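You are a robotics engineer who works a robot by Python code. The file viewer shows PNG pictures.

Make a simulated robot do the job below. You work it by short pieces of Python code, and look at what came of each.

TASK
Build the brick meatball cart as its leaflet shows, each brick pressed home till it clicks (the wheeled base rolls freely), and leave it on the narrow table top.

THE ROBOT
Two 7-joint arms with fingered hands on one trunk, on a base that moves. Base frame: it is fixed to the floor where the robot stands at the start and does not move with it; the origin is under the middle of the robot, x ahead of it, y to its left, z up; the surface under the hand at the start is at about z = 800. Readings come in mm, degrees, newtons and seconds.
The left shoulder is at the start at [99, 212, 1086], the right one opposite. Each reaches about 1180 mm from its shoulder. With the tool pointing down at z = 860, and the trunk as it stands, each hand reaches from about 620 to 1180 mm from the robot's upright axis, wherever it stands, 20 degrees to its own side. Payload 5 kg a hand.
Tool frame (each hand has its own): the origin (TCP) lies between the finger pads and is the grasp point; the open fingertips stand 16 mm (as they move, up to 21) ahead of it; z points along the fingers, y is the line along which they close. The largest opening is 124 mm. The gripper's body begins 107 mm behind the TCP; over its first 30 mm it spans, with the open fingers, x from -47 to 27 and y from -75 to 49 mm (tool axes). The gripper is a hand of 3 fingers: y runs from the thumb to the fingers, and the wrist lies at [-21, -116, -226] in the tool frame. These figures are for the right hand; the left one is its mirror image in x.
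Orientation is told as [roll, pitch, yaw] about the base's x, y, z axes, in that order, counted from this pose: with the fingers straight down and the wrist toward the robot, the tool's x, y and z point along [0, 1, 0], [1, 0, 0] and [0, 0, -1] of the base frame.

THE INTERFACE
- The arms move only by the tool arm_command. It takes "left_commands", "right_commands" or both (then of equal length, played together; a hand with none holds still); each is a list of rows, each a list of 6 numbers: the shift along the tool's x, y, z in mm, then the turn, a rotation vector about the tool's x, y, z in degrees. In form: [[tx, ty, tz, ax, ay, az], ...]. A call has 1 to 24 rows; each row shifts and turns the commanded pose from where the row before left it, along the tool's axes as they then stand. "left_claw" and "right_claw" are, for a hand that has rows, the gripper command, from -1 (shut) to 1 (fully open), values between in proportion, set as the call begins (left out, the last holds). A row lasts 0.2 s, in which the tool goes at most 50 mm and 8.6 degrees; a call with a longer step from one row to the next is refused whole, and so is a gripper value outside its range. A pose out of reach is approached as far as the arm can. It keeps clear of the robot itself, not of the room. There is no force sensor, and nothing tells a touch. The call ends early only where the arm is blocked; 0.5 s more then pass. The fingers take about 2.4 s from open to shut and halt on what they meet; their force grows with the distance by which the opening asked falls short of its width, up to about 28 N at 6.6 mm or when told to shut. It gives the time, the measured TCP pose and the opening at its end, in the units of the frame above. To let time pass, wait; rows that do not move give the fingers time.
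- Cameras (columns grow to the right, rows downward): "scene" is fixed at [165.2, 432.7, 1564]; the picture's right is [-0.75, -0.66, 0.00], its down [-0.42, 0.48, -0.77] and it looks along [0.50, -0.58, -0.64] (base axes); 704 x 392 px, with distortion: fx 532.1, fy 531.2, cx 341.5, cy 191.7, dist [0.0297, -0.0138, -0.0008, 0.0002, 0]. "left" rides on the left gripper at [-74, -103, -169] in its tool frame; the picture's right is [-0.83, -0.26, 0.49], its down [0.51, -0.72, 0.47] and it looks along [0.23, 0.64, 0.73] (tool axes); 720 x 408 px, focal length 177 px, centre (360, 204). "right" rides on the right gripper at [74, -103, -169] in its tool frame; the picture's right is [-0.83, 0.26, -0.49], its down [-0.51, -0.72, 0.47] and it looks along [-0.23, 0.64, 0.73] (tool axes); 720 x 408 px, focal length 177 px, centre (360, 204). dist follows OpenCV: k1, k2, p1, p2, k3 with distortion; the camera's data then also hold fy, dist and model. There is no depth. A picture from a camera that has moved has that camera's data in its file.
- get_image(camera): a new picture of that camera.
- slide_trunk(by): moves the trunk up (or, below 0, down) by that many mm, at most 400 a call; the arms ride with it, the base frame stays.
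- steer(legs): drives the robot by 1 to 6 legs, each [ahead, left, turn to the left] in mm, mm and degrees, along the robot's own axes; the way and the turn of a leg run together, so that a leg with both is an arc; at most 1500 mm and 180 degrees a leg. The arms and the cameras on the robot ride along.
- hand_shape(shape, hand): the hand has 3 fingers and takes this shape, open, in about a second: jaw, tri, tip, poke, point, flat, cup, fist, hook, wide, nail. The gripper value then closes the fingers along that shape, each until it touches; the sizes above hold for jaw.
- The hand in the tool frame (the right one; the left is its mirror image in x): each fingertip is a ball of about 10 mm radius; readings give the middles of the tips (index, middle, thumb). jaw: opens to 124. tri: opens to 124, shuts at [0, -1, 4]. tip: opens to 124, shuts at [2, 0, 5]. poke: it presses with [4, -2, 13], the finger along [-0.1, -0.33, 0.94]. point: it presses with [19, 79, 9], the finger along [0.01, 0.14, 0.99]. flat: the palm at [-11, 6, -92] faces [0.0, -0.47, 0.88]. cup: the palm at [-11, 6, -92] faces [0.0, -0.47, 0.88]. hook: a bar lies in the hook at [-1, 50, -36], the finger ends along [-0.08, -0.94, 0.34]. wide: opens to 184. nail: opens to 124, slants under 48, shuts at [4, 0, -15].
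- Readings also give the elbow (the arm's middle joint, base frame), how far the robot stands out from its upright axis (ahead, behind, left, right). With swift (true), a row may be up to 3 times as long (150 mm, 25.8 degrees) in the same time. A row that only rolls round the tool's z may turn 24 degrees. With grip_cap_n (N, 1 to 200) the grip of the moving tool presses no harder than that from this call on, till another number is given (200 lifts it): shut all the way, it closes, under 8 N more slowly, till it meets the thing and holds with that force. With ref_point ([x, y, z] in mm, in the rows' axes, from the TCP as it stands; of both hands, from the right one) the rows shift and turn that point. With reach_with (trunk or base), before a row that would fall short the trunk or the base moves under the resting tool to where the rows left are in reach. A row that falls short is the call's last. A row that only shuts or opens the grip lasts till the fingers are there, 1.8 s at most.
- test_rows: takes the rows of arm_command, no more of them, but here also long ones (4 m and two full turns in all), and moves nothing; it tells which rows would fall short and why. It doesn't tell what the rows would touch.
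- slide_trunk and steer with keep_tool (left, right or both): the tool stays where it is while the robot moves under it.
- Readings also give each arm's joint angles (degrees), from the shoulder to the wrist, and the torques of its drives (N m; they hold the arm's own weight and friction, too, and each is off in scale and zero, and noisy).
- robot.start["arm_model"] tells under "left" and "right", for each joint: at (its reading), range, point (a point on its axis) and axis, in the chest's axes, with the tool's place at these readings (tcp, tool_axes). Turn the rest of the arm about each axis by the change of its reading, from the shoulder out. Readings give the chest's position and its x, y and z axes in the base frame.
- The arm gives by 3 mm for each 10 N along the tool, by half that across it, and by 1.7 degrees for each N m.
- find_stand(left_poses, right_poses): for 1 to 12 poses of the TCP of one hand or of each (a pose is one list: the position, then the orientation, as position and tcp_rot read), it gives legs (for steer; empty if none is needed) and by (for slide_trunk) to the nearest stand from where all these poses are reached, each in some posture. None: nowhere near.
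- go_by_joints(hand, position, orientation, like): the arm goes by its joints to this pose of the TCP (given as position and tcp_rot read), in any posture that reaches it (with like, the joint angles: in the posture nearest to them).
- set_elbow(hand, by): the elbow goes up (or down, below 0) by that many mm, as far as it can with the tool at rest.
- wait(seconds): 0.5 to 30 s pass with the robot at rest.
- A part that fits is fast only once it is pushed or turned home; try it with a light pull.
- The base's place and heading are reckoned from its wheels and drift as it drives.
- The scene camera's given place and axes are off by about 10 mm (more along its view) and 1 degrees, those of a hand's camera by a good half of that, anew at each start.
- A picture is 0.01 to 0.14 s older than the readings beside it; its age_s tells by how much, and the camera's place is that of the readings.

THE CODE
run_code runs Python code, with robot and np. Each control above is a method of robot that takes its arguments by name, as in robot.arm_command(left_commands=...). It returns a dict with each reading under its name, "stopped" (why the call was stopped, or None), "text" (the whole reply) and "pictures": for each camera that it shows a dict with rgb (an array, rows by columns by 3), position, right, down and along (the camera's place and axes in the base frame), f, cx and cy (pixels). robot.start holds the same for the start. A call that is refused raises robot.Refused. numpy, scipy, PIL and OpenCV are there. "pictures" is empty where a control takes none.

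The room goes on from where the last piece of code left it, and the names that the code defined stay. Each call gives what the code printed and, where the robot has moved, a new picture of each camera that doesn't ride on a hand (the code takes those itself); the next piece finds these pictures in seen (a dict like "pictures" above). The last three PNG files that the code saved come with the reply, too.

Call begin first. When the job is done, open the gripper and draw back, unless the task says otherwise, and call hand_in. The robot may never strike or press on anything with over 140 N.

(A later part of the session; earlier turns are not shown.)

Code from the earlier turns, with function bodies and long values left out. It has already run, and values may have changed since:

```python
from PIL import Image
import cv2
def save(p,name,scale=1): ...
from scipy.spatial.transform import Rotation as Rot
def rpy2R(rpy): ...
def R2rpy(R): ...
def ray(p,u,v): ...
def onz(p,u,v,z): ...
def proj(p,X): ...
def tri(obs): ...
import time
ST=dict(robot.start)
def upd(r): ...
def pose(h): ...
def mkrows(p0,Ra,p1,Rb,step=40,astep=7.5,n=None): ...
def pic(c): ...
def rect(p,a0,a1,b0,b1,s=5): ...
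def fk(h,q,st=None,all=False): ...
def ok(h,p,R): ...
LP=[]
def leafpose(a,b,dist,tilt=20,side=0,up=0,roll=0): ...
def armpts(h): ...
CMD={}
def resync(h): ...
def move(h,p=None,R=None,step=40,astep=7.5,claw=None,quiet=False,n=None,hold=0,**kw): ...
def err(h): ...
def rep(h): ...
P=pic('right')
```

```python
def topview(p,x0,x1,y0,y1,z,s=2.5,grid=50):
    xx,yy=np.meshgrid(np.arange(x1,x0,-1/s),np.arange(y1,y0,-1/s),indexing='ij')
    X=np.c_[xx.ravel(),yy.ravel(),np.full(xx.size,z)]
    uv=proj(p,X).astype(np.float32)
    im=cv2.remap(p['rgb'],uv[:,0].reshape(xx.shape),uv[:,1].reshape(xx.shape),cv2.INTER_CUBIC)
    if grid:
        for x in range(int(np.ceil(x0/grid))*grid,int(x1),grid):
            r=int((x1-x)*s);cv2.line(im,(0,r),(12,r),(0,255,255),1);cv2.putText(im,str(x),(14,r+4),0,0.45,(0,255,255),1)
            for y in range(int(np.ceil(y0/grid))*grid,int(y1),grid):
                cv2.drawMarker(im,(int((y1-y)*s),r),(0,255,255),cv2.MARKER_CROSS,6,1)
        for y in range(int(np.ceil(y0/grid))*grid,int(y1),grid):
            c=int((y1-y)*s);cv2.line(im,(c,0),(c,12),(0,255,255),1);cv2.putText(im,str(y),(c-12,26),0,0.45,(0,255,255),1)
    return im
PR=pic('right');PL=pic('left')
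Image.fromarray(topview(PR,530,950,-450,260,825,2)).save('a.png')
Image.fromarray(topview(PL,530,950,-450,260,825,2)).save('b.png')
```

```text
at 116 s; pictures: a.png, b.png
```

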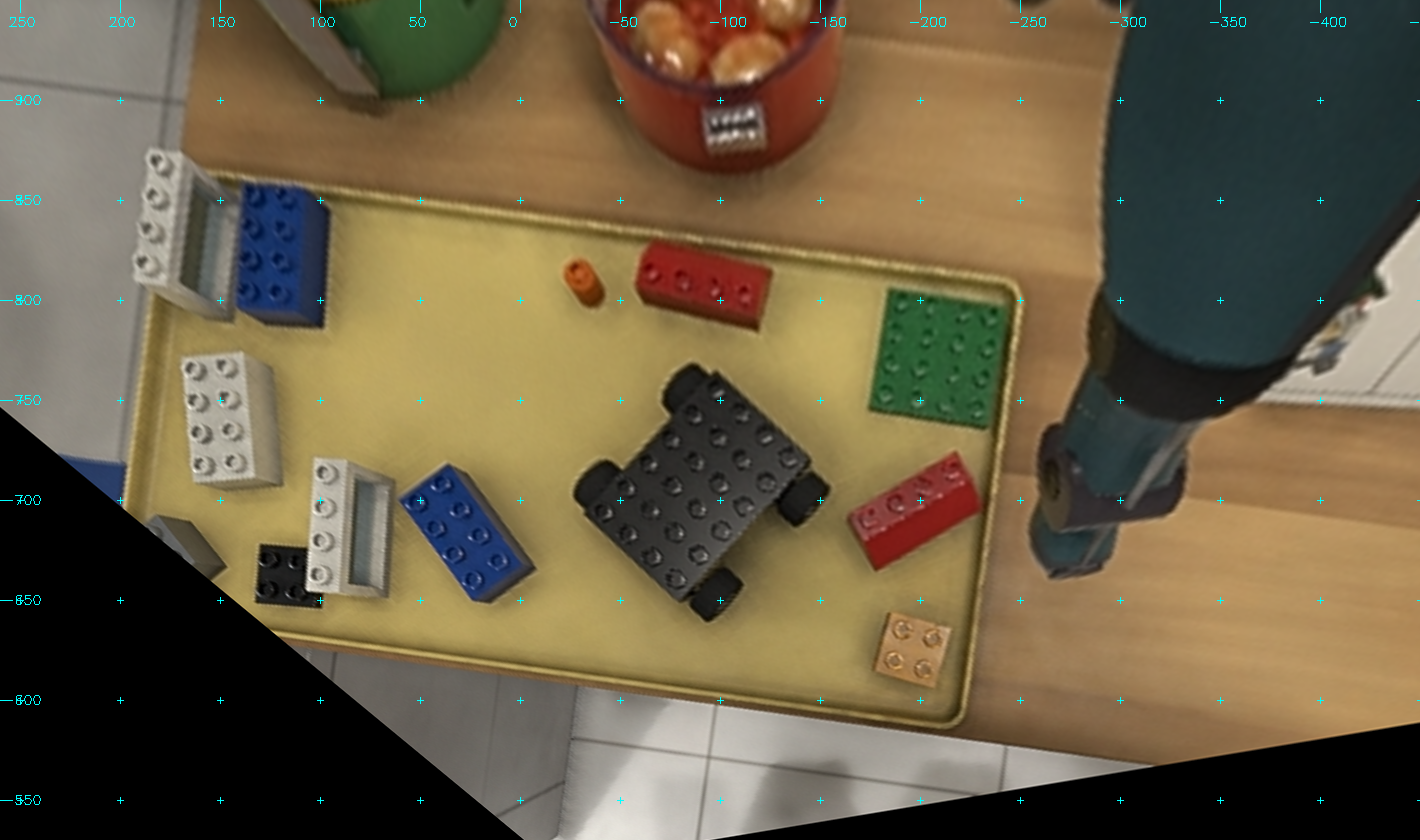

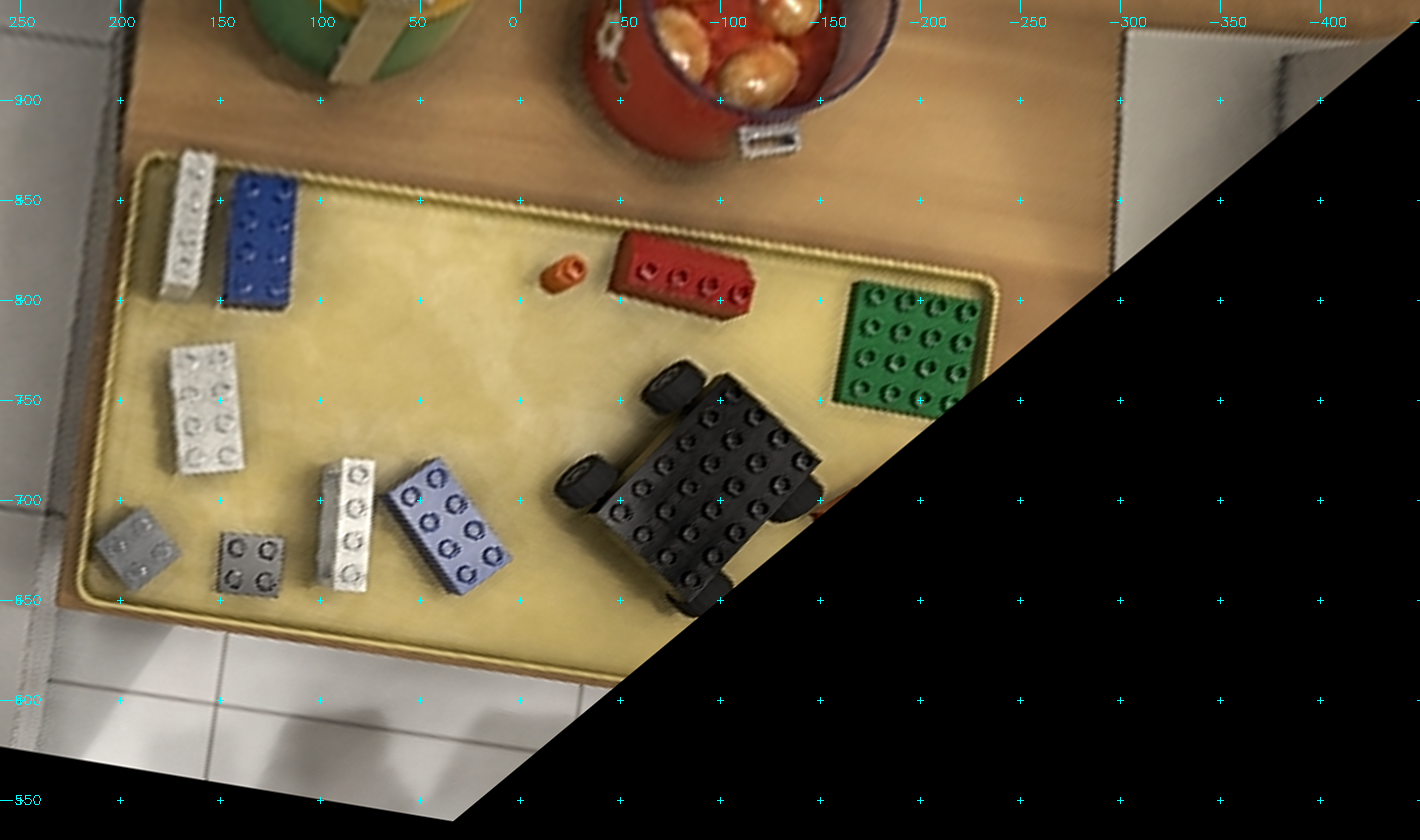

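```python
CAL={'right':[PR],'left':[PL]}
move('right',claw=0,quiet=True)
for i,(p,o) in enumerate([([730,-200,900],[0,0,0]),([700,-150,900],[0,-15,40]),([690,-220,900],[0,-20,-35]),([740,-60,900],[-15,-10,0]),([740,20,900],[0,0,-10]),([720,40,910],[10,-20,45])]):
    if ok('right',p,o):
        move('right',p,o);upd(robot.wait(seconds=0.5))
        P=pic('right');CAL['right'].append(P)
        print(ST['right_joint angles'])
        if i in(0,3,4): save(P,'c%d.png'%i,2)
```

```text
right [ 726.8 -200.2  898.6] [-0.3 -0.3  0.2] open 61.7 err [-3.2 -0.2 -1.4] [-0.3 -0.3  0.2]
[127.8, 58.2, -86.7, 121.7, 59.4, -77.5, 66.2]
right [ 699.2 -150.7  897.9] [ -0.9 -15.   40.3] open 61.7 err [-0.8 -0.7 -2.1] [-0.66 -0.56  0.07]
[121.7, 66.2, -85.0, 125.4, 66.7, -43.7, 28.1]
right [ 689.1 -220.8  896.4] [  0.  -20.2 -35. ] open 61.7 err [-0.9 -0.8 -3.6] [-0.11 -0.16 -0.  ]
[119.1, 51.1, -84.3, 133.0, 31.5, -114.1, 102.2]
right [739.6 -57.5 894.6] [-15.7  -9.9   0.2] open 61.7 err [-0.4  2.5 -5.4] [-0.69  0.1   0.08]
[124.2, 35.1, -86.3, 120.2, 40.7, -100.4, 74.9]
right [742.1  20.8 896.8] [ -0.6  -0.2 -10.1] open 61.7 err [ 2.1  0.8 -3.2] [-0.63 -0.09 -0.1 ]
[121.0, 28.3, -79.0, 112.2, 50.8, -100.1, 86.5]
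right [721.1  38.9 906.7] [  9.4 -19.8  45.5] open 61.7 err [ 1.1 -1.1 -3.3] [-0.54 -0.26  0.3 ]
[113.3, 45.9, -75.8, 117.4, 65.0, -43.4, 33.3]
at 131 s; pictures: scene, c0.png, c3.png, c4.png
```

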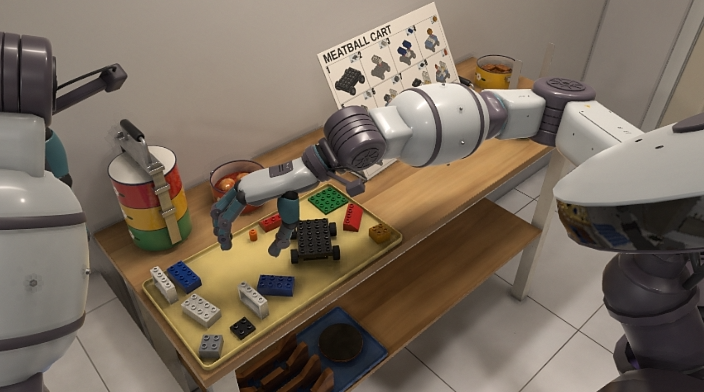

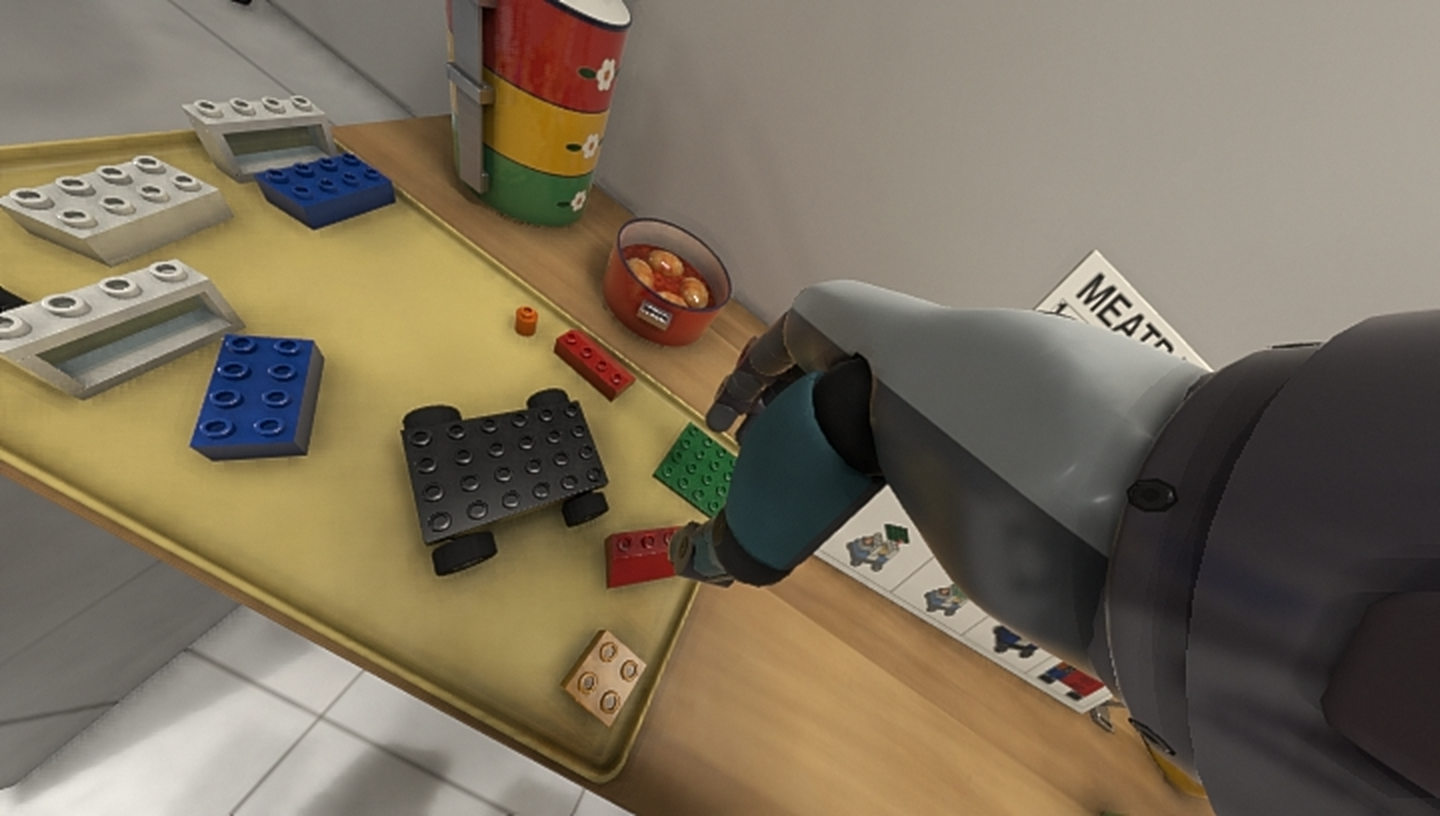

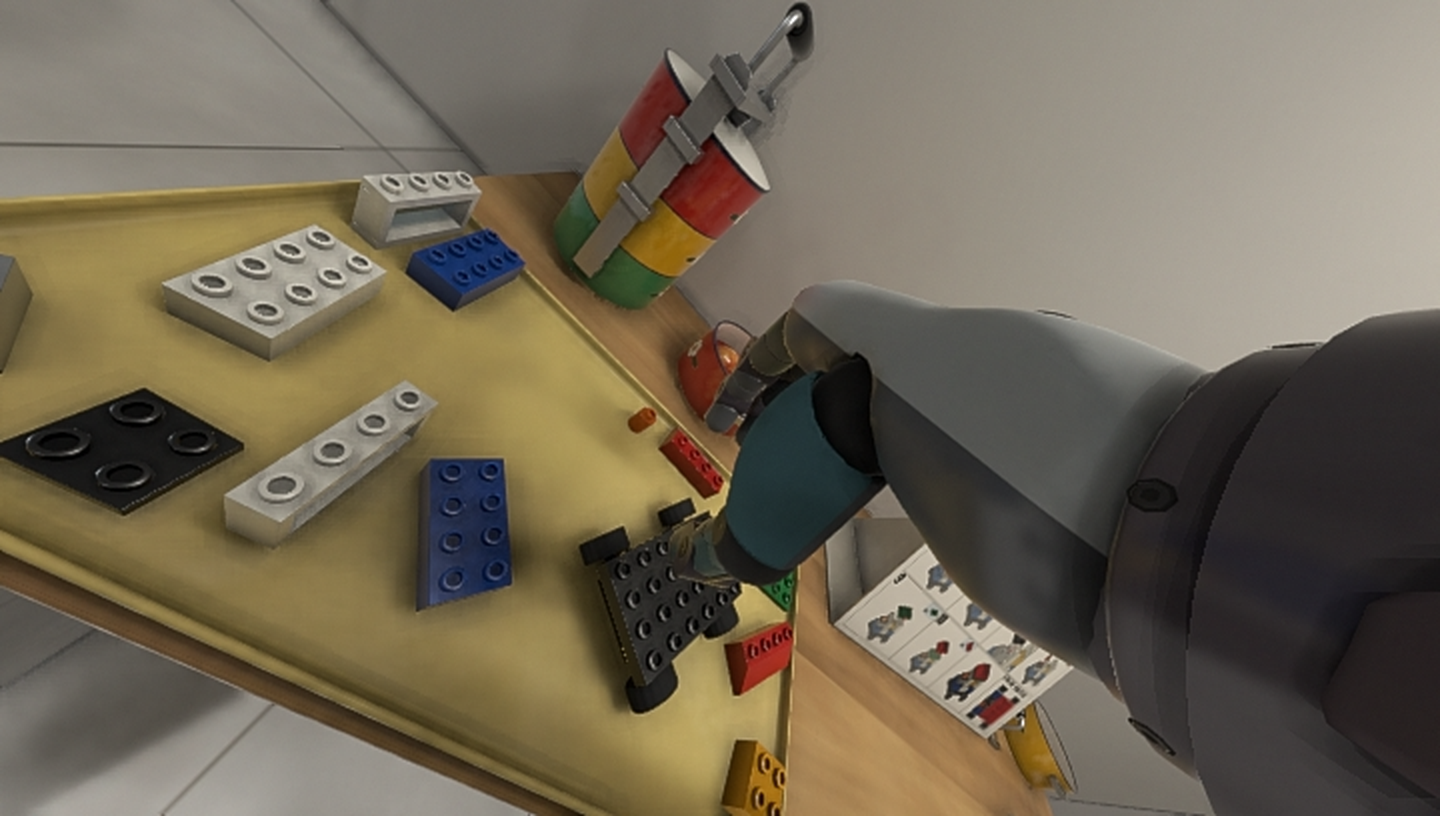

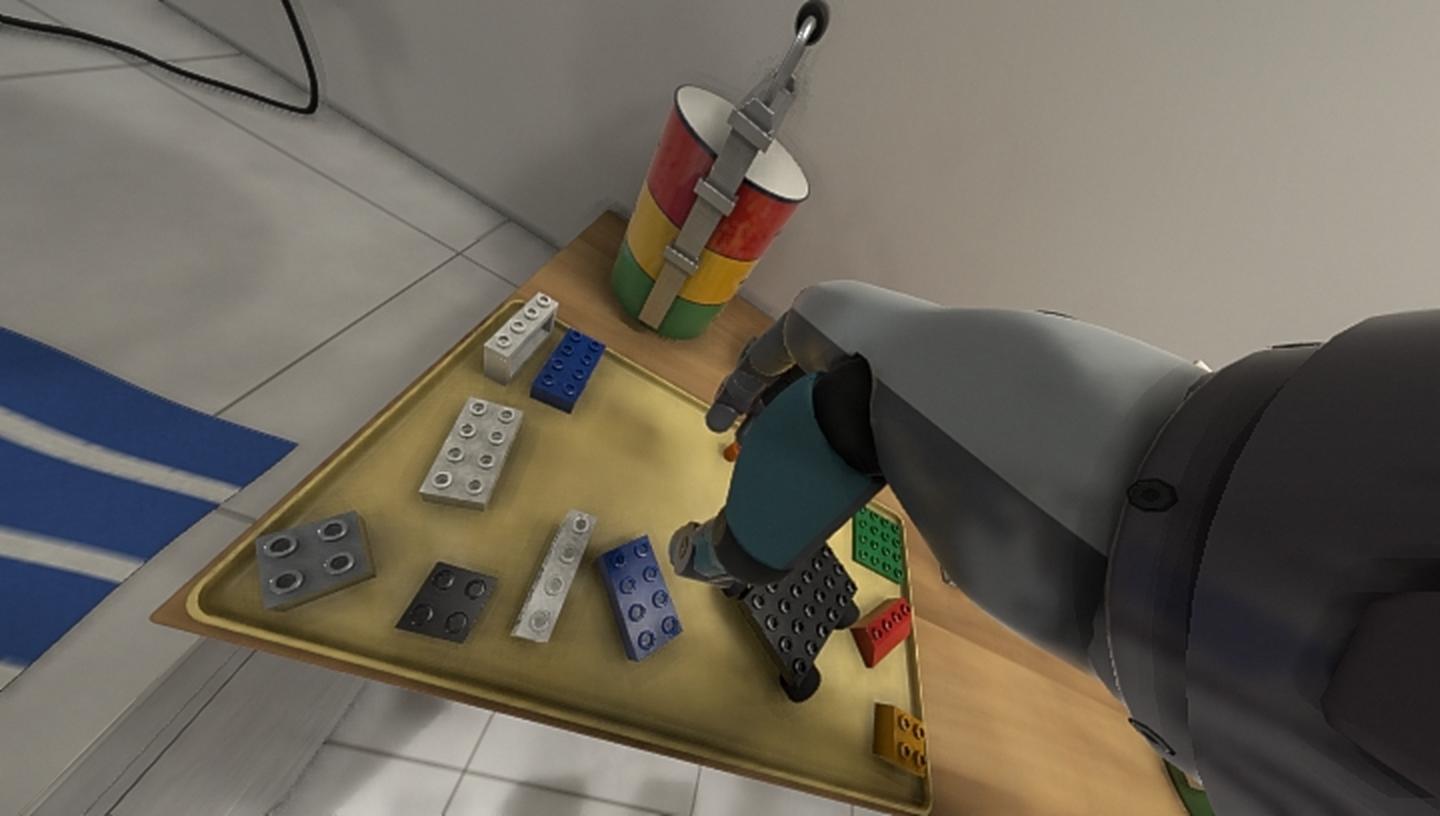

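```python
move('right',[680,-400,980],[0,0,0])
upd(robot.wait(seconds=0.5));CAL['right'].append(pic('right'))
move('left',[740,250,1000],[0,0,0],claw=0)
r=upd(robot.set_elbow(hand='left',by=120));print(ST['left_elbow'],ST['left_joint angles'])
for i,(p,o) in enumerate([([740,230,900],[0,0,0]),([720,170,905],[0,-15,-40]),([740,100,905],[15,-10,0]),([700,120,905],[0,-20,30]),([740,0,900],[0,0,10]),([720,-60,910],[-10,-20,-45])]):
    if ok('left',p,o):
        move('left',p,o);upd(robot.wait(seconds=0.5))
        P=pic('left');CAL['left'].append(P)
        print(ST['left_joint angles'])
        if i in(0,2,4): save(P,'c%d.png'%i,2)
```

```text
right [ 680.8 -400.1  980.6] [ 0.  -0.3  0.3] open 61.7 err [ 0.8 -0.1  0.6] [ 0.  -0.3  0.3]
left [ 741.   249.2 1002.5] [ 0.2 -0.2  0. ] open 73.2 err [ 1.  -0.8  2.5] [ 0.2 -0.2  0. ]
[370.4, 608.1, 1097.1] [127.0, 59.9, -72.4, 116.2, 68.1, -85.1, 54.4]
left [737.1 231.8 902.1] [-0.1  0.1  0. ] open 60.6 err [-2.9  1.8  2.1] [-0.1  0.1  0. ]
[118.4, 60.1, -76.1, 119.5, 58.6, -78.9, 59.8]
left [720.1 168.5 907.7] [  0.  -15.2 -39.9] open 60.6 err [ 0.1 -1.5  2.7] [-0.13 -0.15  0.1 ]
[114.2, 66.0, -75.6, 121.7, 71.2, -45.6, 21.5]
left [740.7 100.  905.5] [ 14.6 -10.1   0.2] open 60.6 err [0.7 0.  0.5] [-0.39 -0.1   0.13]
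[120.6, 39.9, -81.4, 121.7, 39.7, -99.5, 70.4]
left [699.8 118.2 906.1] [ -0.2 -20.   29.8] open 60.6 err [-0.2 -1.8  1.1] [-0.16 -0.09 -0.27]
[123.8, 39.3, -88.7, 129.2, 35.0, -114.9, 106.5]
left [741.3  -0.1 900.2] [-0.1  0.1 10. ] open 60.6 err [ 1.3 -0.1  0.2] [-0.12  0.08  0.  ]
[125.5, 31.6, -85.0, 113.3, 54.5, -94.6, 88.8]
left [720.1 -60.3 911. ] [-10.1 -20.3 -44.9] open 60.6 err [ 0.1 -0.3  1. ] [-0.28 -0.15  0.07]
[118.0, 44.2, -82.4, 116.9, 62.3, -40.1, 39.2]
at 150 s; pictures: scene, c0.png, c2.png, c4.png
```

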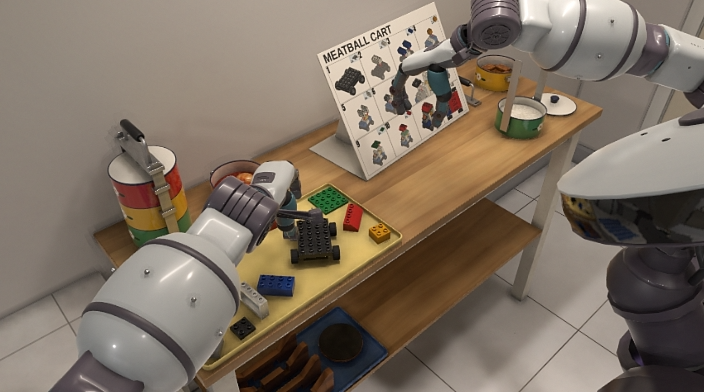

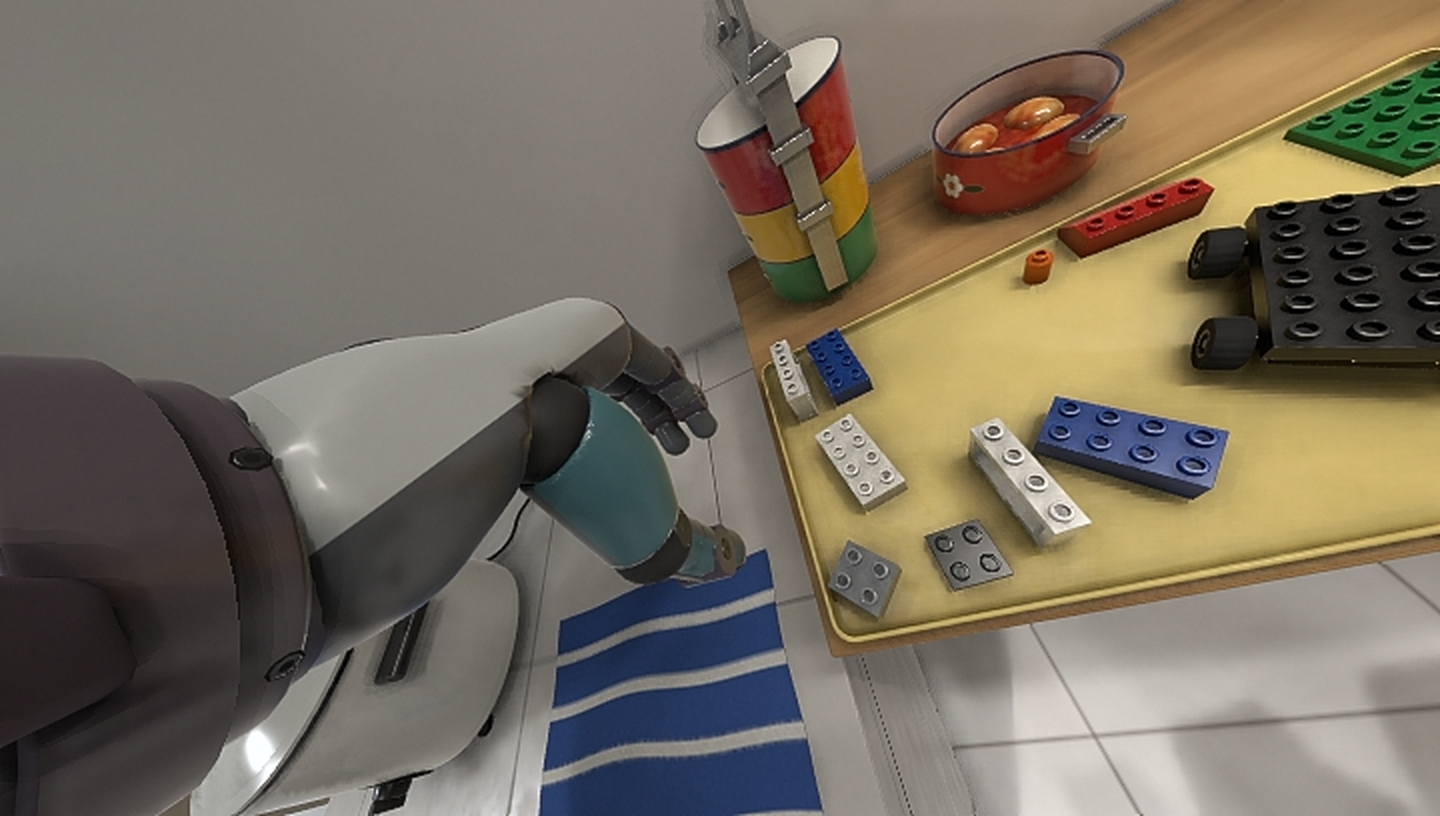

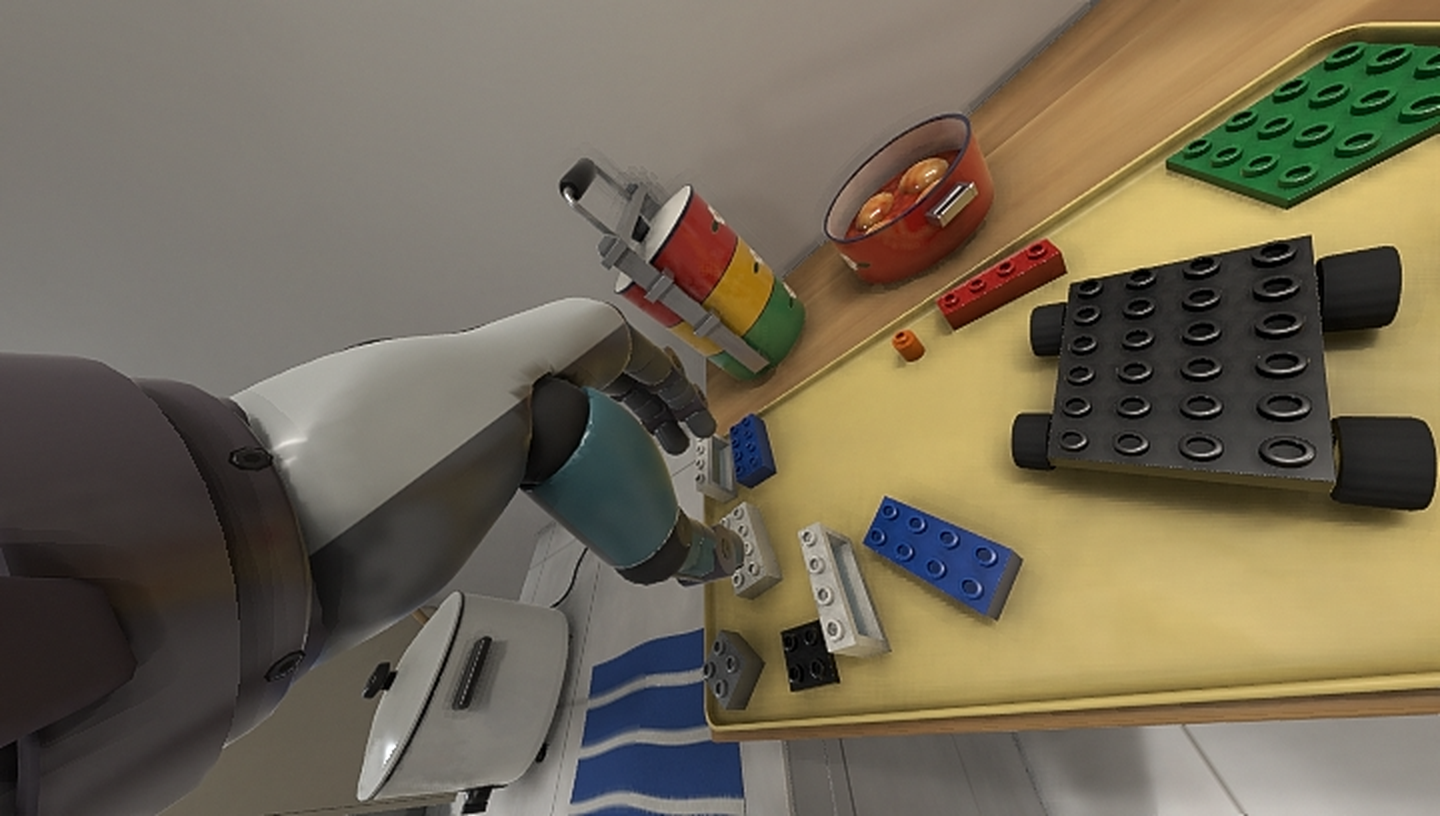

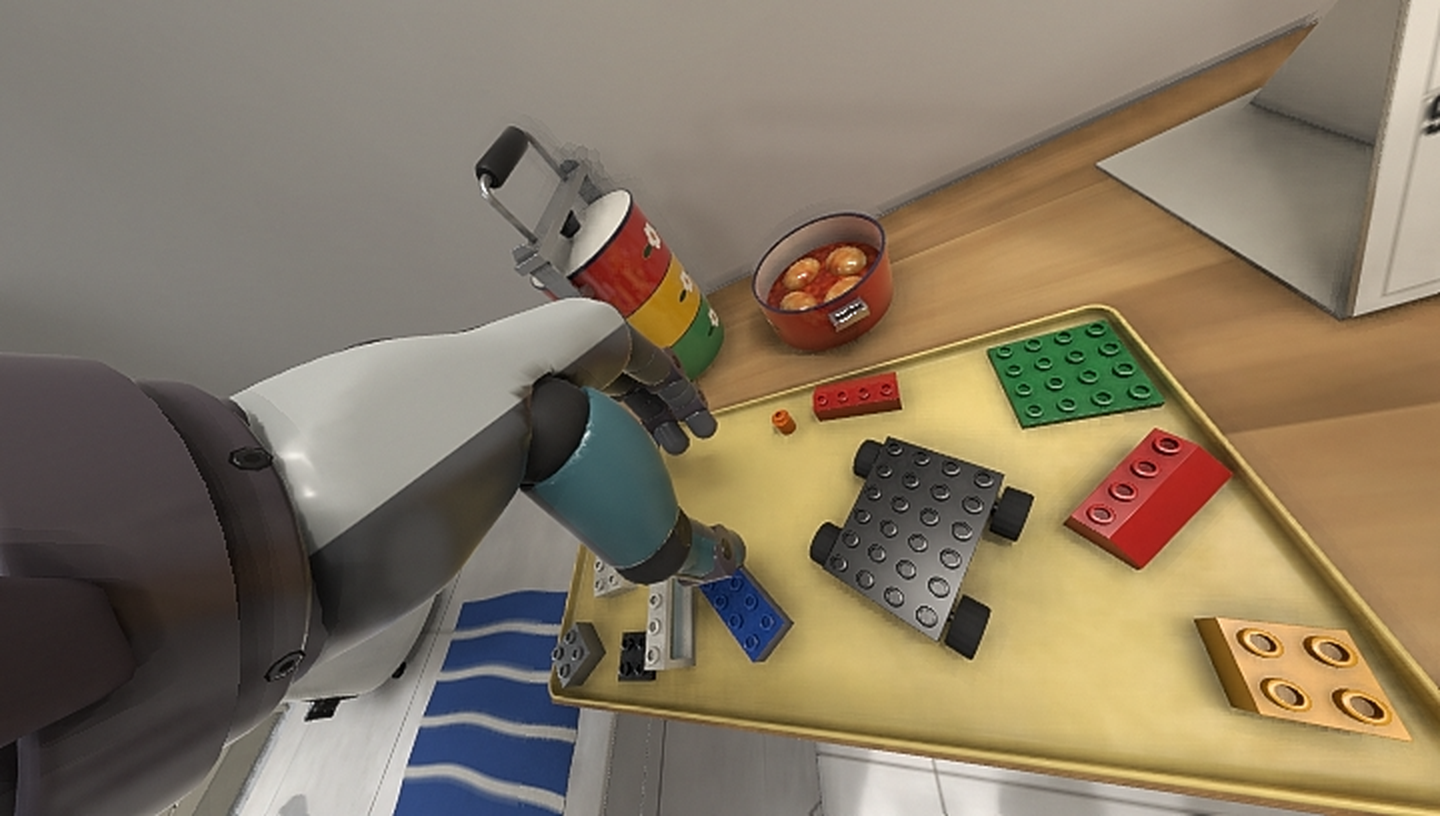

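```python
from scipy.optimize import least_squares
import pickle
# brick frame: x = long axis, z up, origin bottom centre
DIM=dict(pitch=16.,H=19.2,PH=6.4,WH=38.4,SH=4.5,SR=4.8,BH=27.,z0=803.,lip=4.,gap=0.1)
TYPES=dict(white=(4,2,'H'),blueA=(4,2,'H'),blueB=(4,2,'H'),winA=(4,1,'WH'),winB=(4,1,'WH'),grey=(2,2,'H'),ochre=(2,2,'H'),black=(2,2,'PH'),green=(4,4,'PH'),redA=(4,2,'H'),redB=(4,2,'H'),orange=(1,1,'H'),base=(6,4,'BH'))
# red: slope faces -y of the brick frame
INIT=dict(white=(745,155,4),blueA=(686,34,32),blueB=(828,128,-5),winA=(688,88,-3),winB=(835,166,-8),grey=(675,190,40),black=(668,128,-3),orange=(815,-25,0),redA=(818,-85,77),redB=(695,-195,-58),green=(778,-202,-8),ochre=(625,-193,-10),base=(707,-90,-43))
def studs(n,D=DIM):
    a,b,hk=TYPES[n];s=D['pitch']
    P=[[(i-(a-1)/2)*s,(j-(b-1)/2)*s,D[hk]+D['SH']] for i in range(a) for j in range(b) if not(n.startswith('red') and j==0)]
    return np.array(P)
def Rz(a): return Rot.from_euler('z',a,degrees=True).as_matrix()
HE={'right':np.zeros(6),'left':np.zeros(6)}
def camRt(P,h,he=None):
    he=HE[h] if he is None else he
    R=np.c_[P['right'],P['down'],P['along']];U,_,V=np.linalg.svd(R);R=U@V
    return R@Rot.from_rotvec(he[3:6],degrees=True).as_matrix(),np.array(P['position'])+R@he[:3]
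FOC={'right':176.7,'left':176.7}
def prj(R,t,X,f=176.7):
    Y=(X-t)@R
    return np.c_[359.5+f*Y[:,0]/Y[:,2],203.5+f*Y[:,1]/Y[:,2]]
CL={('right',1):dict(blueA=[(243,344),(286,346),(214,426),(269,427)],ochre=[(608,651),(629,669),(587,682),(610,701)],base=[(421,438),(571,411),(596,474),(439,521)],white=[(27,198),(147,163),(185,181),(76,216)],winA=[(62,303),(119,285),(168,269)],winB=[(205,107),(301,101)],orange=[(527,312)],redA=[(571,340),(617,378)],redB=[(625,544)],blueB=[(274,177),(350,157),(303,190),(371,168)]),
('right',4):dict(black=[(137,410),(56,441),(191,440),(123,475)],winA=[(281,487),(408,398)],white=[(211,283),(320,237),(359,262),(265,311)],blueA=[(450,471),(490,470),(452,579),(496,570)],base=[(623,569),(654,659)],winB=[(391,183),(464,178)]),
('right',5):dict(grey=[(335,527),(280,545),(337,562),(286,581)],white=[(478,407),(507,413),(442,479),(475,484)],winA=[(580,523),(540,621)],black=[(443,579),(476,587),(423,614),(457,622)],winB=[(504,341),(543,300)]),
('left',1):dict(winA=[(992,430),(1061,511)],blueA=[(1069,408),(1060,432),(1203,436),(1193,464)],black=[(943,541),(974,533),(960,571),(990,563)],white=[(828,435),(846,424),(865,487),(887,475)],grey=[(853,556),(880,570),(842,580),(869,595)],orange=[(1041,256)],base=[(1305,328),(1283,210)],redA=[(1096,224),(1189,187)]),
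('left',3):dict(base=[(1072,439),(1286,451),(1274,253),(1089,287)],blueA=[(888,511),(876,536),(985,555),(971,587)],winA=[(808,537),(834,629)],green=[(1196,148),(1296,176),(1344,55)],redA=[(951,299),(1036,250)]),
('left',5):dict(base=[(892,448),(987,481),(926,616),(840,563)],ochre=[(1260,641),(1331,650),(1285,692),(1362,706)],redB=[(1101,513),(1167,443)],green=[(1007,353),(1096,328),(1034,411),(1138,393)],orange=[(781,415)])}
names=list(TYPES)
def unpack(x):
    he={'right':x[:6],'left':x[6:12]};D=dict(DIM)
    for i,k in enumerate(['pitch','z0','PH','WH','BH']):D[k]=x[12+i]
    B={n:x[17+3*i:20+3*i] for i,n in enumerate(names)}
    return he,D,B
x0=np.r_[np.zeros(12),[DIM[k] for k in['pitch','z0','PH','WH','BH']],np.array([INIT[n] for n in names]).ravel()].astype(float)
def res(x):
    he,D,B=unpack(x);out=[]
    for (h,i),d in CL.items():
        R,t=camRt(CAL[h][i],h,he[h])
        for n,c in d.items():
            X=studs(n,D)@Rz(B[n][2]).T+[B[n][0],B[n][1],D['z0']]
            uv=prj(R,t,X);c=np.array(c)/2-0.25
            for cc in c:
                k=np.argmin(np.linalg.norm(uv-cc,axis=1));out+=list(uv[k]-cc)
    return np.r_[out,(x-x0)*0.01]
s=least_squares(res,x0,loss='soft_l1',f_scale=1.0)
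he,D,B=unpack(s.x);print(he,D,B,sep='\n');rr=res(s.x);print(np.sqrt(np.mean(rr**2)),np.abs(rr).max())
```

```text
{'right': array([12.23,  6.7 , -1.41,  0.04, -0.57, -0.19]), 'left': array([  4.25,  -1.32, -11.19,  -0.52,   0.04,  -0.77])}
{'pitch': np.float64(16.08779953713155), 'H': 19.2, 'PH': np.float64(6.612562050405042), 'WH': np.float64(38.61830160101686), 'SH': 4.5, 'SR': 4.8, 'BH': np.float64(32.27724428075908), 'z0': np.float64(805.3102526048549), 'lip': 4.0, 'gap': 0.1}
{'white': array([737.12, 144.84,   5.52]), 'blueA': array([679.31,  21.34,  36.52]), 'blueB': array([823.58, 118.5 ,  -2.15]), 'winA': array([679.44,  75.55,  -3.14]), 'winB': array([825.67, 156.63,  -7.56]), 'grey': array([666.07, 179.39,  38.76]), 'ochre': array([ 622.24, -207.91,  -16.02]), 'black': array([658.29, 119.83,  -4.97]), 'green': array([ 774.1 , -221.69,   -9.21]), 'redA': array([ 811.65, -100.57,   77.92]), 'redB': array([ 693.51, -210.11,  -58.67]), 'orange': array([809.28, -38.98,   0.  ]), 'base': array([ 700.59, -100.97,  -42.56])}
0.4859271071778024 2.113958150775261
at 150 s; pictures: none, as the robot has not moved
```

```python
from scipy.ndimage import map_coordinates,gaussian_filter
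from scipy.spatial import ConvexHull
def prism(prof,L):
    # profile in (y,z), counter-clockwise, extruded along x; returns planes, edges(a,b,n1,n2)
    prof=np.array(prof,float);m=len(prof);N=[]
    for i in range(m):
        d=prof[(i+1)%m]-prof[i];N.append(np.array([0,d[1],-d[0]])/np.linalg.norm(d))
    pl=[np.r_[N[i],N[i]@np.r_[0,prof[i]]] for i in range(m)]+[np.array([1,0,0,L/2]),np.array([-1,0,0,L/2])]
    E=[]
    for i in range(m):
        E.append((np.r_[-L/2,prof[i]],np.r_[L/2,prof[i]],N[i-1],N[i]))
        for sg in(1,-1):E.append((np.r_[sg*L/2,prof[i]],np.r_[sg*L/2,prof[(i+1)%m]],N[i],np.array([sg,0,0.])))
    return np.array(pl),E
def shape(n,D):
    a,b,hk=TYPES[n];s=D['pitch'];L=a*s-2*D['gap'];W=b*s/2-D['gap'];H=D[hk]
    if n.startswith('red'): return prism([(-W,0),(W,0),(W,H),(0,H),(-W,D['lip'])],L)
    if n=='base': return prism([(-W,H-D['BT']),(W,H-D['BT']),(W,H),(-W,H)],L)
    if n=='orange': return prism([(-6,0),(6,0),(6,H),(-6,H)],12)[0],[]
    return prism([(-W,0),(W,0),(W,H),(-W,H)],L)
def boxpl(c,hs): return np.array([np.r_[sg*np.eye(3)[i],sg*c[i]+hs[i]] for i in range(3) for sg in(1,-1)])
def occluders(n,D):
    o=[shape(n,D)[0]]
    for s in studs(n,D): o.append(boxpl(s-[0,0,D['SH']/2],[5,5,D['SH']/2+0.5]))
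    if n=='base':
        for sx in(1,-1):
            for sy in(1,-1): o.append(boxpl(np.array([sx*34,sy*40,14.]),[14,6.5,14]))
    return o
def blocked(pl,o,X):
    d=X-o;den=d@pl[:,:3].T;num=pl[:,3]-pl[:,:3]@o
    with np.errstate(divide='ignore',invalid='ignore'): t=num/den
    tin=np.where(den<0,t,-np.inf).max(1);tout=np.where(den>0,t,np.inf).min(1)
    Ld=np.linalg.norm(d,axis=1)
    return (tout-tin>0.3/Ld)&(tin<1-0.8/Ld)&(tout>0)
def handmask(h):
    m=np.zeros((408,720),np.uint8)
    if h=='right': poly=[(1440,300),(1200,350),(1050,300),(850,270),(790,290),(735,340),(695,420),(720,470),(715,510),(660,525),(660,575),(750,600),(820,560),(885,500),(960,610),(1090,680),(1110,740),(1200,816),(1440,816)]
    else: poly=[(0,340),(230,380),(400,325),(580,288),(635,310),(690,350),(725,425),(680,470),(690,510),(755,525),(750,575),(640,595),(525,505),(450,600),(320,680),(200,816),(0,816)]
    cv2.fillPoly(m,[(np.array(poly)/2).astype(np.int32)],1);return m
HM={h:handmask(h) for h in('left','right')}
def fimg(P):
    if 'F' not in P: P['F']=gaussian_filter(P['rgb'].astype(float),(0.5,0.5,0))
    return P['F']
def findedges(P,h,R,t,objs,D,which,rng=3,f=176.7,mask=None,minc=6,sp=2.5):
    # objs: name->(Ro,to). returns list of (name, edge index array, fraction, uv found, normal, weight)
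    F=fimg(P);out={};mask=HM[h] if mask is None else mask
    occ=[(Ro,to,occluders(m,D)) for m,(Ro,to) in objs.items()]
    for n in which:
        Ro,to=objs[n];E=shape(n,D)[1];o=Ro.T@(t-to);ei=[];fr=[];X=[];T=[]
        for k,(a,b,n1,n2) in enumerate(E):
            v=o-(a+b)/2;v/=np.linalg.norm(v);c1,c2=n1@v,n2@v
            if max(c1,c2)<0.02: continue
            Ya=(np.array([a,b])@Ro.T+to-t)@R
            if Ya[:,2].min()<30: continue
            ab=prj(R,t,np.array([a,b])@Ro.T+to,f);l=np.linalg.norm(ab[1]-ab[0])
            if l<5: continue
            m=int(min(l/sp,25));s=np.linspace(0,1,m+2)[1:-1]
            for q in s: ei.append(k);fr.append(q);X.append(a+(b-a)*q);T.append((ab[1]-ab[0])/l)
        if not X: continue
        ei,fr,T=np.array(ei),np.array(fr),np.array(T);Xw=np.array(X)@Ro.T+to;uv=prj(R,t,Xw,f)
        g=(uv[:,0]>rng+2)&(uv[:,0]<717-rng)&(uv[:,1]>rng+2)&(uv[:,1]<405-rng)
        g[g]&=mask[uv[g,1].round().astype(int),uv[g,0].round().astype(int)]==0
        if not g.any(): continue
        for Rm,tm,pls in occ:
            dd=Xw.mean(0)-t;dd/=np.linalg.norm(dd);w=tm-t
            if np.linalg.norm(w-dd*(w@dd))>140: continue
            for pl in pls: g&=~blocked(pl,Rm.T@(t-tm),(Xw-tm)@Rm)
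        if not g.any(): continue
        ei,fr,T,uv=ei[g],fr[g],T[g],uv[g];Nn=np.c_[-T[:,1],T[:,0]]
        ss=np.arange(-rng-0.75,rng+0.76,0.25);prof=0
        for dt in(-1,0,1):
            q=uv[:,None,:]+ss[None,:,None]*Nn[:,None,:]+dt*T[:,None,:]
            prof=prof+np.stack([map_coordinates(F[...,c],[q[...,1],q[...,0]],order=1,mode='nearest') for c in range(3)],-1)/3
        G=np.linalg.norm(prof[:,4:]-prof[:,:-4],axis=2);s2=ss[2:-2]
        pk=np.zeros_like(G,bool);pk[:,1:-1]=(G[:,1:-1]>=G[:,:-2])&(G[:,1:-1]>G[:,2:])
        sc=np.where(pk,np.sqrt(G)*np.exp(-0.5*(s2/(rng*0.7))**2),0);k=sc.argmax(1);r=np.arange(len(k));good=(sc[r,k]>0)&(G[r,k]>minc)
        k=np.clip(k,1,G.shape[1]-2)
        # centroid refinement
        idx=np.clip(k[:,None]+np.arange(-3,4),0,G.shape[1]-1);Gw=G[r[:,None],idx];Gw=np.maximum(Gw-0.6*G[r,k][:,None],0)+1e-9
        d=(Gw*s2[idx]).sum(1)/Gw.sum(1)
        w=np.minimum(G[r,k]/25,1)
        if good.any(): out[n]=(ei[good],fr[good],(uv+d[:,None]*Nn)[good],Nn[good],w[good])
    return out
def edgepts(n,D,ei,fr):
    E=shape(n,D)[1];A=np.array([e[0] for e in E]);Bb=np.array([e[1] for e in E])
    return A[ei]+(Bb[ei]-A[ei])*fr[:,None]
DIM['BT']=6.4
KEYS=['pitch','z0','PH','WH','BH','H','gap','lip','BT']
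D.update(BT=6.4)
views=[(h,P) for h in CAL for P in CAL[h]]
def unpack2(x):
    he={'right':x[:6],'left':x[6:12]};Dd=dict(DIM);fo={'right':x[12],'left':x[13]}
    for i,k in enumerate(KEYS):Dd[k]=x[14+i]
    o=14+len(KEYS);Bb={n:x[o+3*i:o+3+3*i] for i,n in enumerate(names)}
    return he,fo,Dd,Bb
def objs_of(Dd,Bb): return {n:(Rz(Bb[n][2]),np.array([Bb[n][0],Bb[n][1],Dd['z0']])) for n in Bb}
x=np.r_[he['right'],he['left'],176.7,176.7,[D[k] for k in KEYS],np.array([B[n] for n in names]).ravel()]
xprior=x.copy();xprior[:12]=0
t0=time.time()
for rng in(6,4,3,2):
    he,fo,D,B=unpack2(x);O=objs_of(D,B)
    M=[findedges(P,h,*camRt(P,h,he[h]),O,D,names,rng,fo[h]) for h,P in views]
    def res2(x,full=False):
        he,fo,D,B=unpack2(x);O=objs_of(D,B);out=[]
        EE={n:shape(n,D)[1] for n in names if n!='orange'};AA={n:(np.array([e[0] for e in E]),np.array([e[1] for e in E])) for n,E in EE.items()}
        for (h,P),m in zip(views,M):
            R,t=camRt(P,h,he[h]);o=[]
            for n,(ei,fr,uv,Nn,w) in m.items():
                A,Bb=AA[n];X=(A[ei]+(Bb[ei]-A[ei])*fr[:,None])@O[n][0].T+O[n][1]
                o.append(((prj(R,t,X,fo[h])-uv)*Nn).sum(1)*w)
            out.append(np.concatenate(o))
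        if full: return out
        return np.r_[np.concatenate(out),(x-xprior)*0.02]
    s=least_squares(res2,x,loss='cauchy',f_scale=rng/5,max_nfev=12);x=s.x
    print(rng,[round(float(np.median(np.abs(o))),2) for o in res2(x,True)],time.time()-t0)
he,fo,D,B=unpack2(x);print(he,fo,{k:round(float(v),2) for k,v in D.items()},B,sep='\n')
```

```text
6 [0.52, 0.33, 0.43, 0.68, 0.31, 0.46, 0.73, 0.28, 0.33, 0.4, 1.41, 0.29, 0.33, 0.46, 1.51] 26.530956745147705
4 [0.49, 0.27, 0.26, 0.36, 0.27, 0.4, 0.25, 0.22, 0.22, 0.39, 1.12, 0.19, 0.32, 0.32, 1.18] 45.05149745941162
3 [0.51, 0.25, 0.23, 0.36, 0.26, 0.36, 0.18, 0.19, 0.2, 0.41, 0.96, 0.18, 0.31, 0.32, 0.88] 64.26983213424683
2 [0.49, 0.24, 0.23, 0.37, 0.23, 0.3, 0.16, 0.17, 0.21, 0.42, 0.76, 0.17, 0.27, 0.3, 0.68] 87.08849215507507
{'right': array([ 8.51,  3.99,  0.3 ,  0.02, -0.5 ,  0.01]), 'left': array([ 3.74,  0.06, -5.48, -0.15,  0.03, -0.78])}
{'right': np.float64(178.04128495964952), 'left': np.float64(176.30280013885425)}
{'pitch': 15.98, 'H': 18.28, 'PH': 0.32, 'WH': 37.92, 'SH': 4.5, 'SR': 4.8, 'BH': 31.49, 'z0': 805.32, 'lip': 6.01, 'gap': 0.2, 'BT': 10.37}
{'white': array([740.77, 147.3 ,   5.19]), 'blueA': array([683.23,  24.58,  36.33]), 'blueB': array([826.81, 120.63,  -3.73]), 'winA': array([682.92,  78.39,  -3.49]), 'winB': array([829.42, 158.6 ,  -7.95]), 'grey': array([670.24, 181.72,  39.28]), 'ochre': array([ 625.1 , -204.32,  -16.01]), 'black': array([662.72, 122.5 ,  -4.7 ]), 'green': array([ 777.72, -219.82,   -9.13]), 'redA': array([815.4 , -98.15,  76.22]), 'redB': array([ 695.83, -206.71,  -59.44]), 'orange': array([809.28, -38.98,  -0.  ]), 'base': array([703.82, -97.59, -42.68])}
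at 150 s; pictures: none, as the robot has not moved
```

```python
def overlay(P,h,objs,D=None,which=None,box=None,s=4,R=None,t=None,col=(0,255,0),img=None,draw=True,gam=1.0):
    D=D or DIM
    if R is None: R,t=camRt(P,h)
    f=FOC[h];which=which or list(objs)
    if box is None:
        pts=np.vstack([prj(R,t,np.vstack([studs(n,D),studs(n,D)*[1,1,0]])@objs[n][0].T+objs[n][1],f) for n in which])
        box=[int(max(0,pts[:,0].min()-30)),int(max(0,pts[:,1].min()-30)),int(min(720,pts[:,0].max()+30)),int(min(408,pts[:,1].max()+30))]
    x0,y0,x1,y1=box
    if s is None: s=int(max(2,min(1300/(x1-x0),1000/(y1-y0))))
    src=P['rgb'][y0:y1,x0:x1]
    if gam!=1: src=(255*(src/255.)**gam).astype(np.uint8)
    im=np.ascontiguousarray(cv2.resize(src,None,fx=s,fy=s,interpolation=cv2.INTER_CUBIC)) if img is None else img
    if not draw: return im
    occ=[(Ro,to,[shape(m,D)[0]]) for m,(Ro,to) in objs.items()]
    for n in which:
        Ro,to=objs[n];o=Ro.T@(t-to);X=[]
        for a,b,n1,n2 in shape(n,D)[1]:
            v=o-(a+b)/2
            if max(n1@v,n2@v)>0: X+=list(a+(b-a)*np.linspace(0,1,int(np.linalg.norm(b-a)/1.5)+2)[:,None])
        th=np.linspace(0,2*np.pi,14,endpoint=False)
        for c in studs(n,D): X+=list(c+D['SR']*np.c_[np.cos(th),np.sin(th),0*th])
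        if n=='orange':
            th=np.linspace(0,2*np.pi,24,endpoint=False)
            for z in(0,D['H']): X+=list(np.c_[7.9*np.cos(th),7.9*np.sin(th),0*th+z])
        Xw=np.array(X)@Ro.T+to;g=((Xw-t)@R)[:,2]>20
        for Rm,tm,pls in occ:
            for pl in pls: g&=~blocked(pl,Rm.T@(t-tm),(Xw-tm)@Rm)
        for u,v in prj(R,t,Xw[g],f):
            if abs(u)<2000 and abs(v)<2000: cv2.circle(im,(int(round((u-x0+0.5)*s-0.5)),int(round((v-y0+0.5)*s-0.5))),1,col,-1)
    return im
def sv(im,name): Image.fromarray(im).save(name)
HE.update(he);FOC.update(fo);O=objs_of(D,B)
sv(overlay(CAL['left'][2],'left',O,D,box=[0,0,720,408],s=2),'a.png')
sv(overlay(CAL['left'][6],'left',O,D,box=[0,0,720,408],s=2),'b.png')
sv(overlay(CAL['right'][2],'right',O,D,box=[0,0,720,408],s=2),'c.png')
for h,P in views:
    p=np.array(P['st'][h+'_position']);R=rpy2R(P['st'][h+'_tcp_rot']);print(h,R.T@(P['position']-p),R.T@P['along']*100,P['f'])
```

```text
right [  73.09 -103.59 -168.27] [-23.16  64.06  73.21] 176.7
right [  75.17 -101.75 -169.15] [-23.45  63.91  73.26] 176.7
right [  74.59 -103.17 -169.11] [-23.19  64.25  73.03] 176.7
right [  73.75 -101.79 -170.07] [-23.25  64.26  73.01] 176.7
right [  71.44 -104.75 -168.62] [-23.12  64.2   73.11] 176.7
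right [  73.31 -104.36 -168.53] [-23.26  64.14  73.1 ] 176.7
right [  75.29 -103.05 -169.74] [-23.29  64.11  73.13] 176.7
right [  73.35 -102.83 -169.97] [-23.25  64.12  73.15] 176.7
left [ -73.41 -102.   -170.46] [22.9  64.11 73.25] 176.7
left [ -74.99 -104.99 -168.49] [23.2  64.25 73.03] 176.7
left [ -73.93 -104.92 -168.29] [23.18 64.21 73.08] 176.7
left [ -73.6  -103.64 -171.11] [22.96 64.19 73.16] 176.7
left [ -73.18 -102.71 -169.88] [23.15 63.95 73.3 ] 176.7
left [ -74.58 -103.   -169.06] [23.33 64.31 72.95] 176.7
left [ -74.96 -103.17 -168.39] [23.14 64.15 73.13] 176.7
at 150 s; pictures: a.png, b.png, c.png
```

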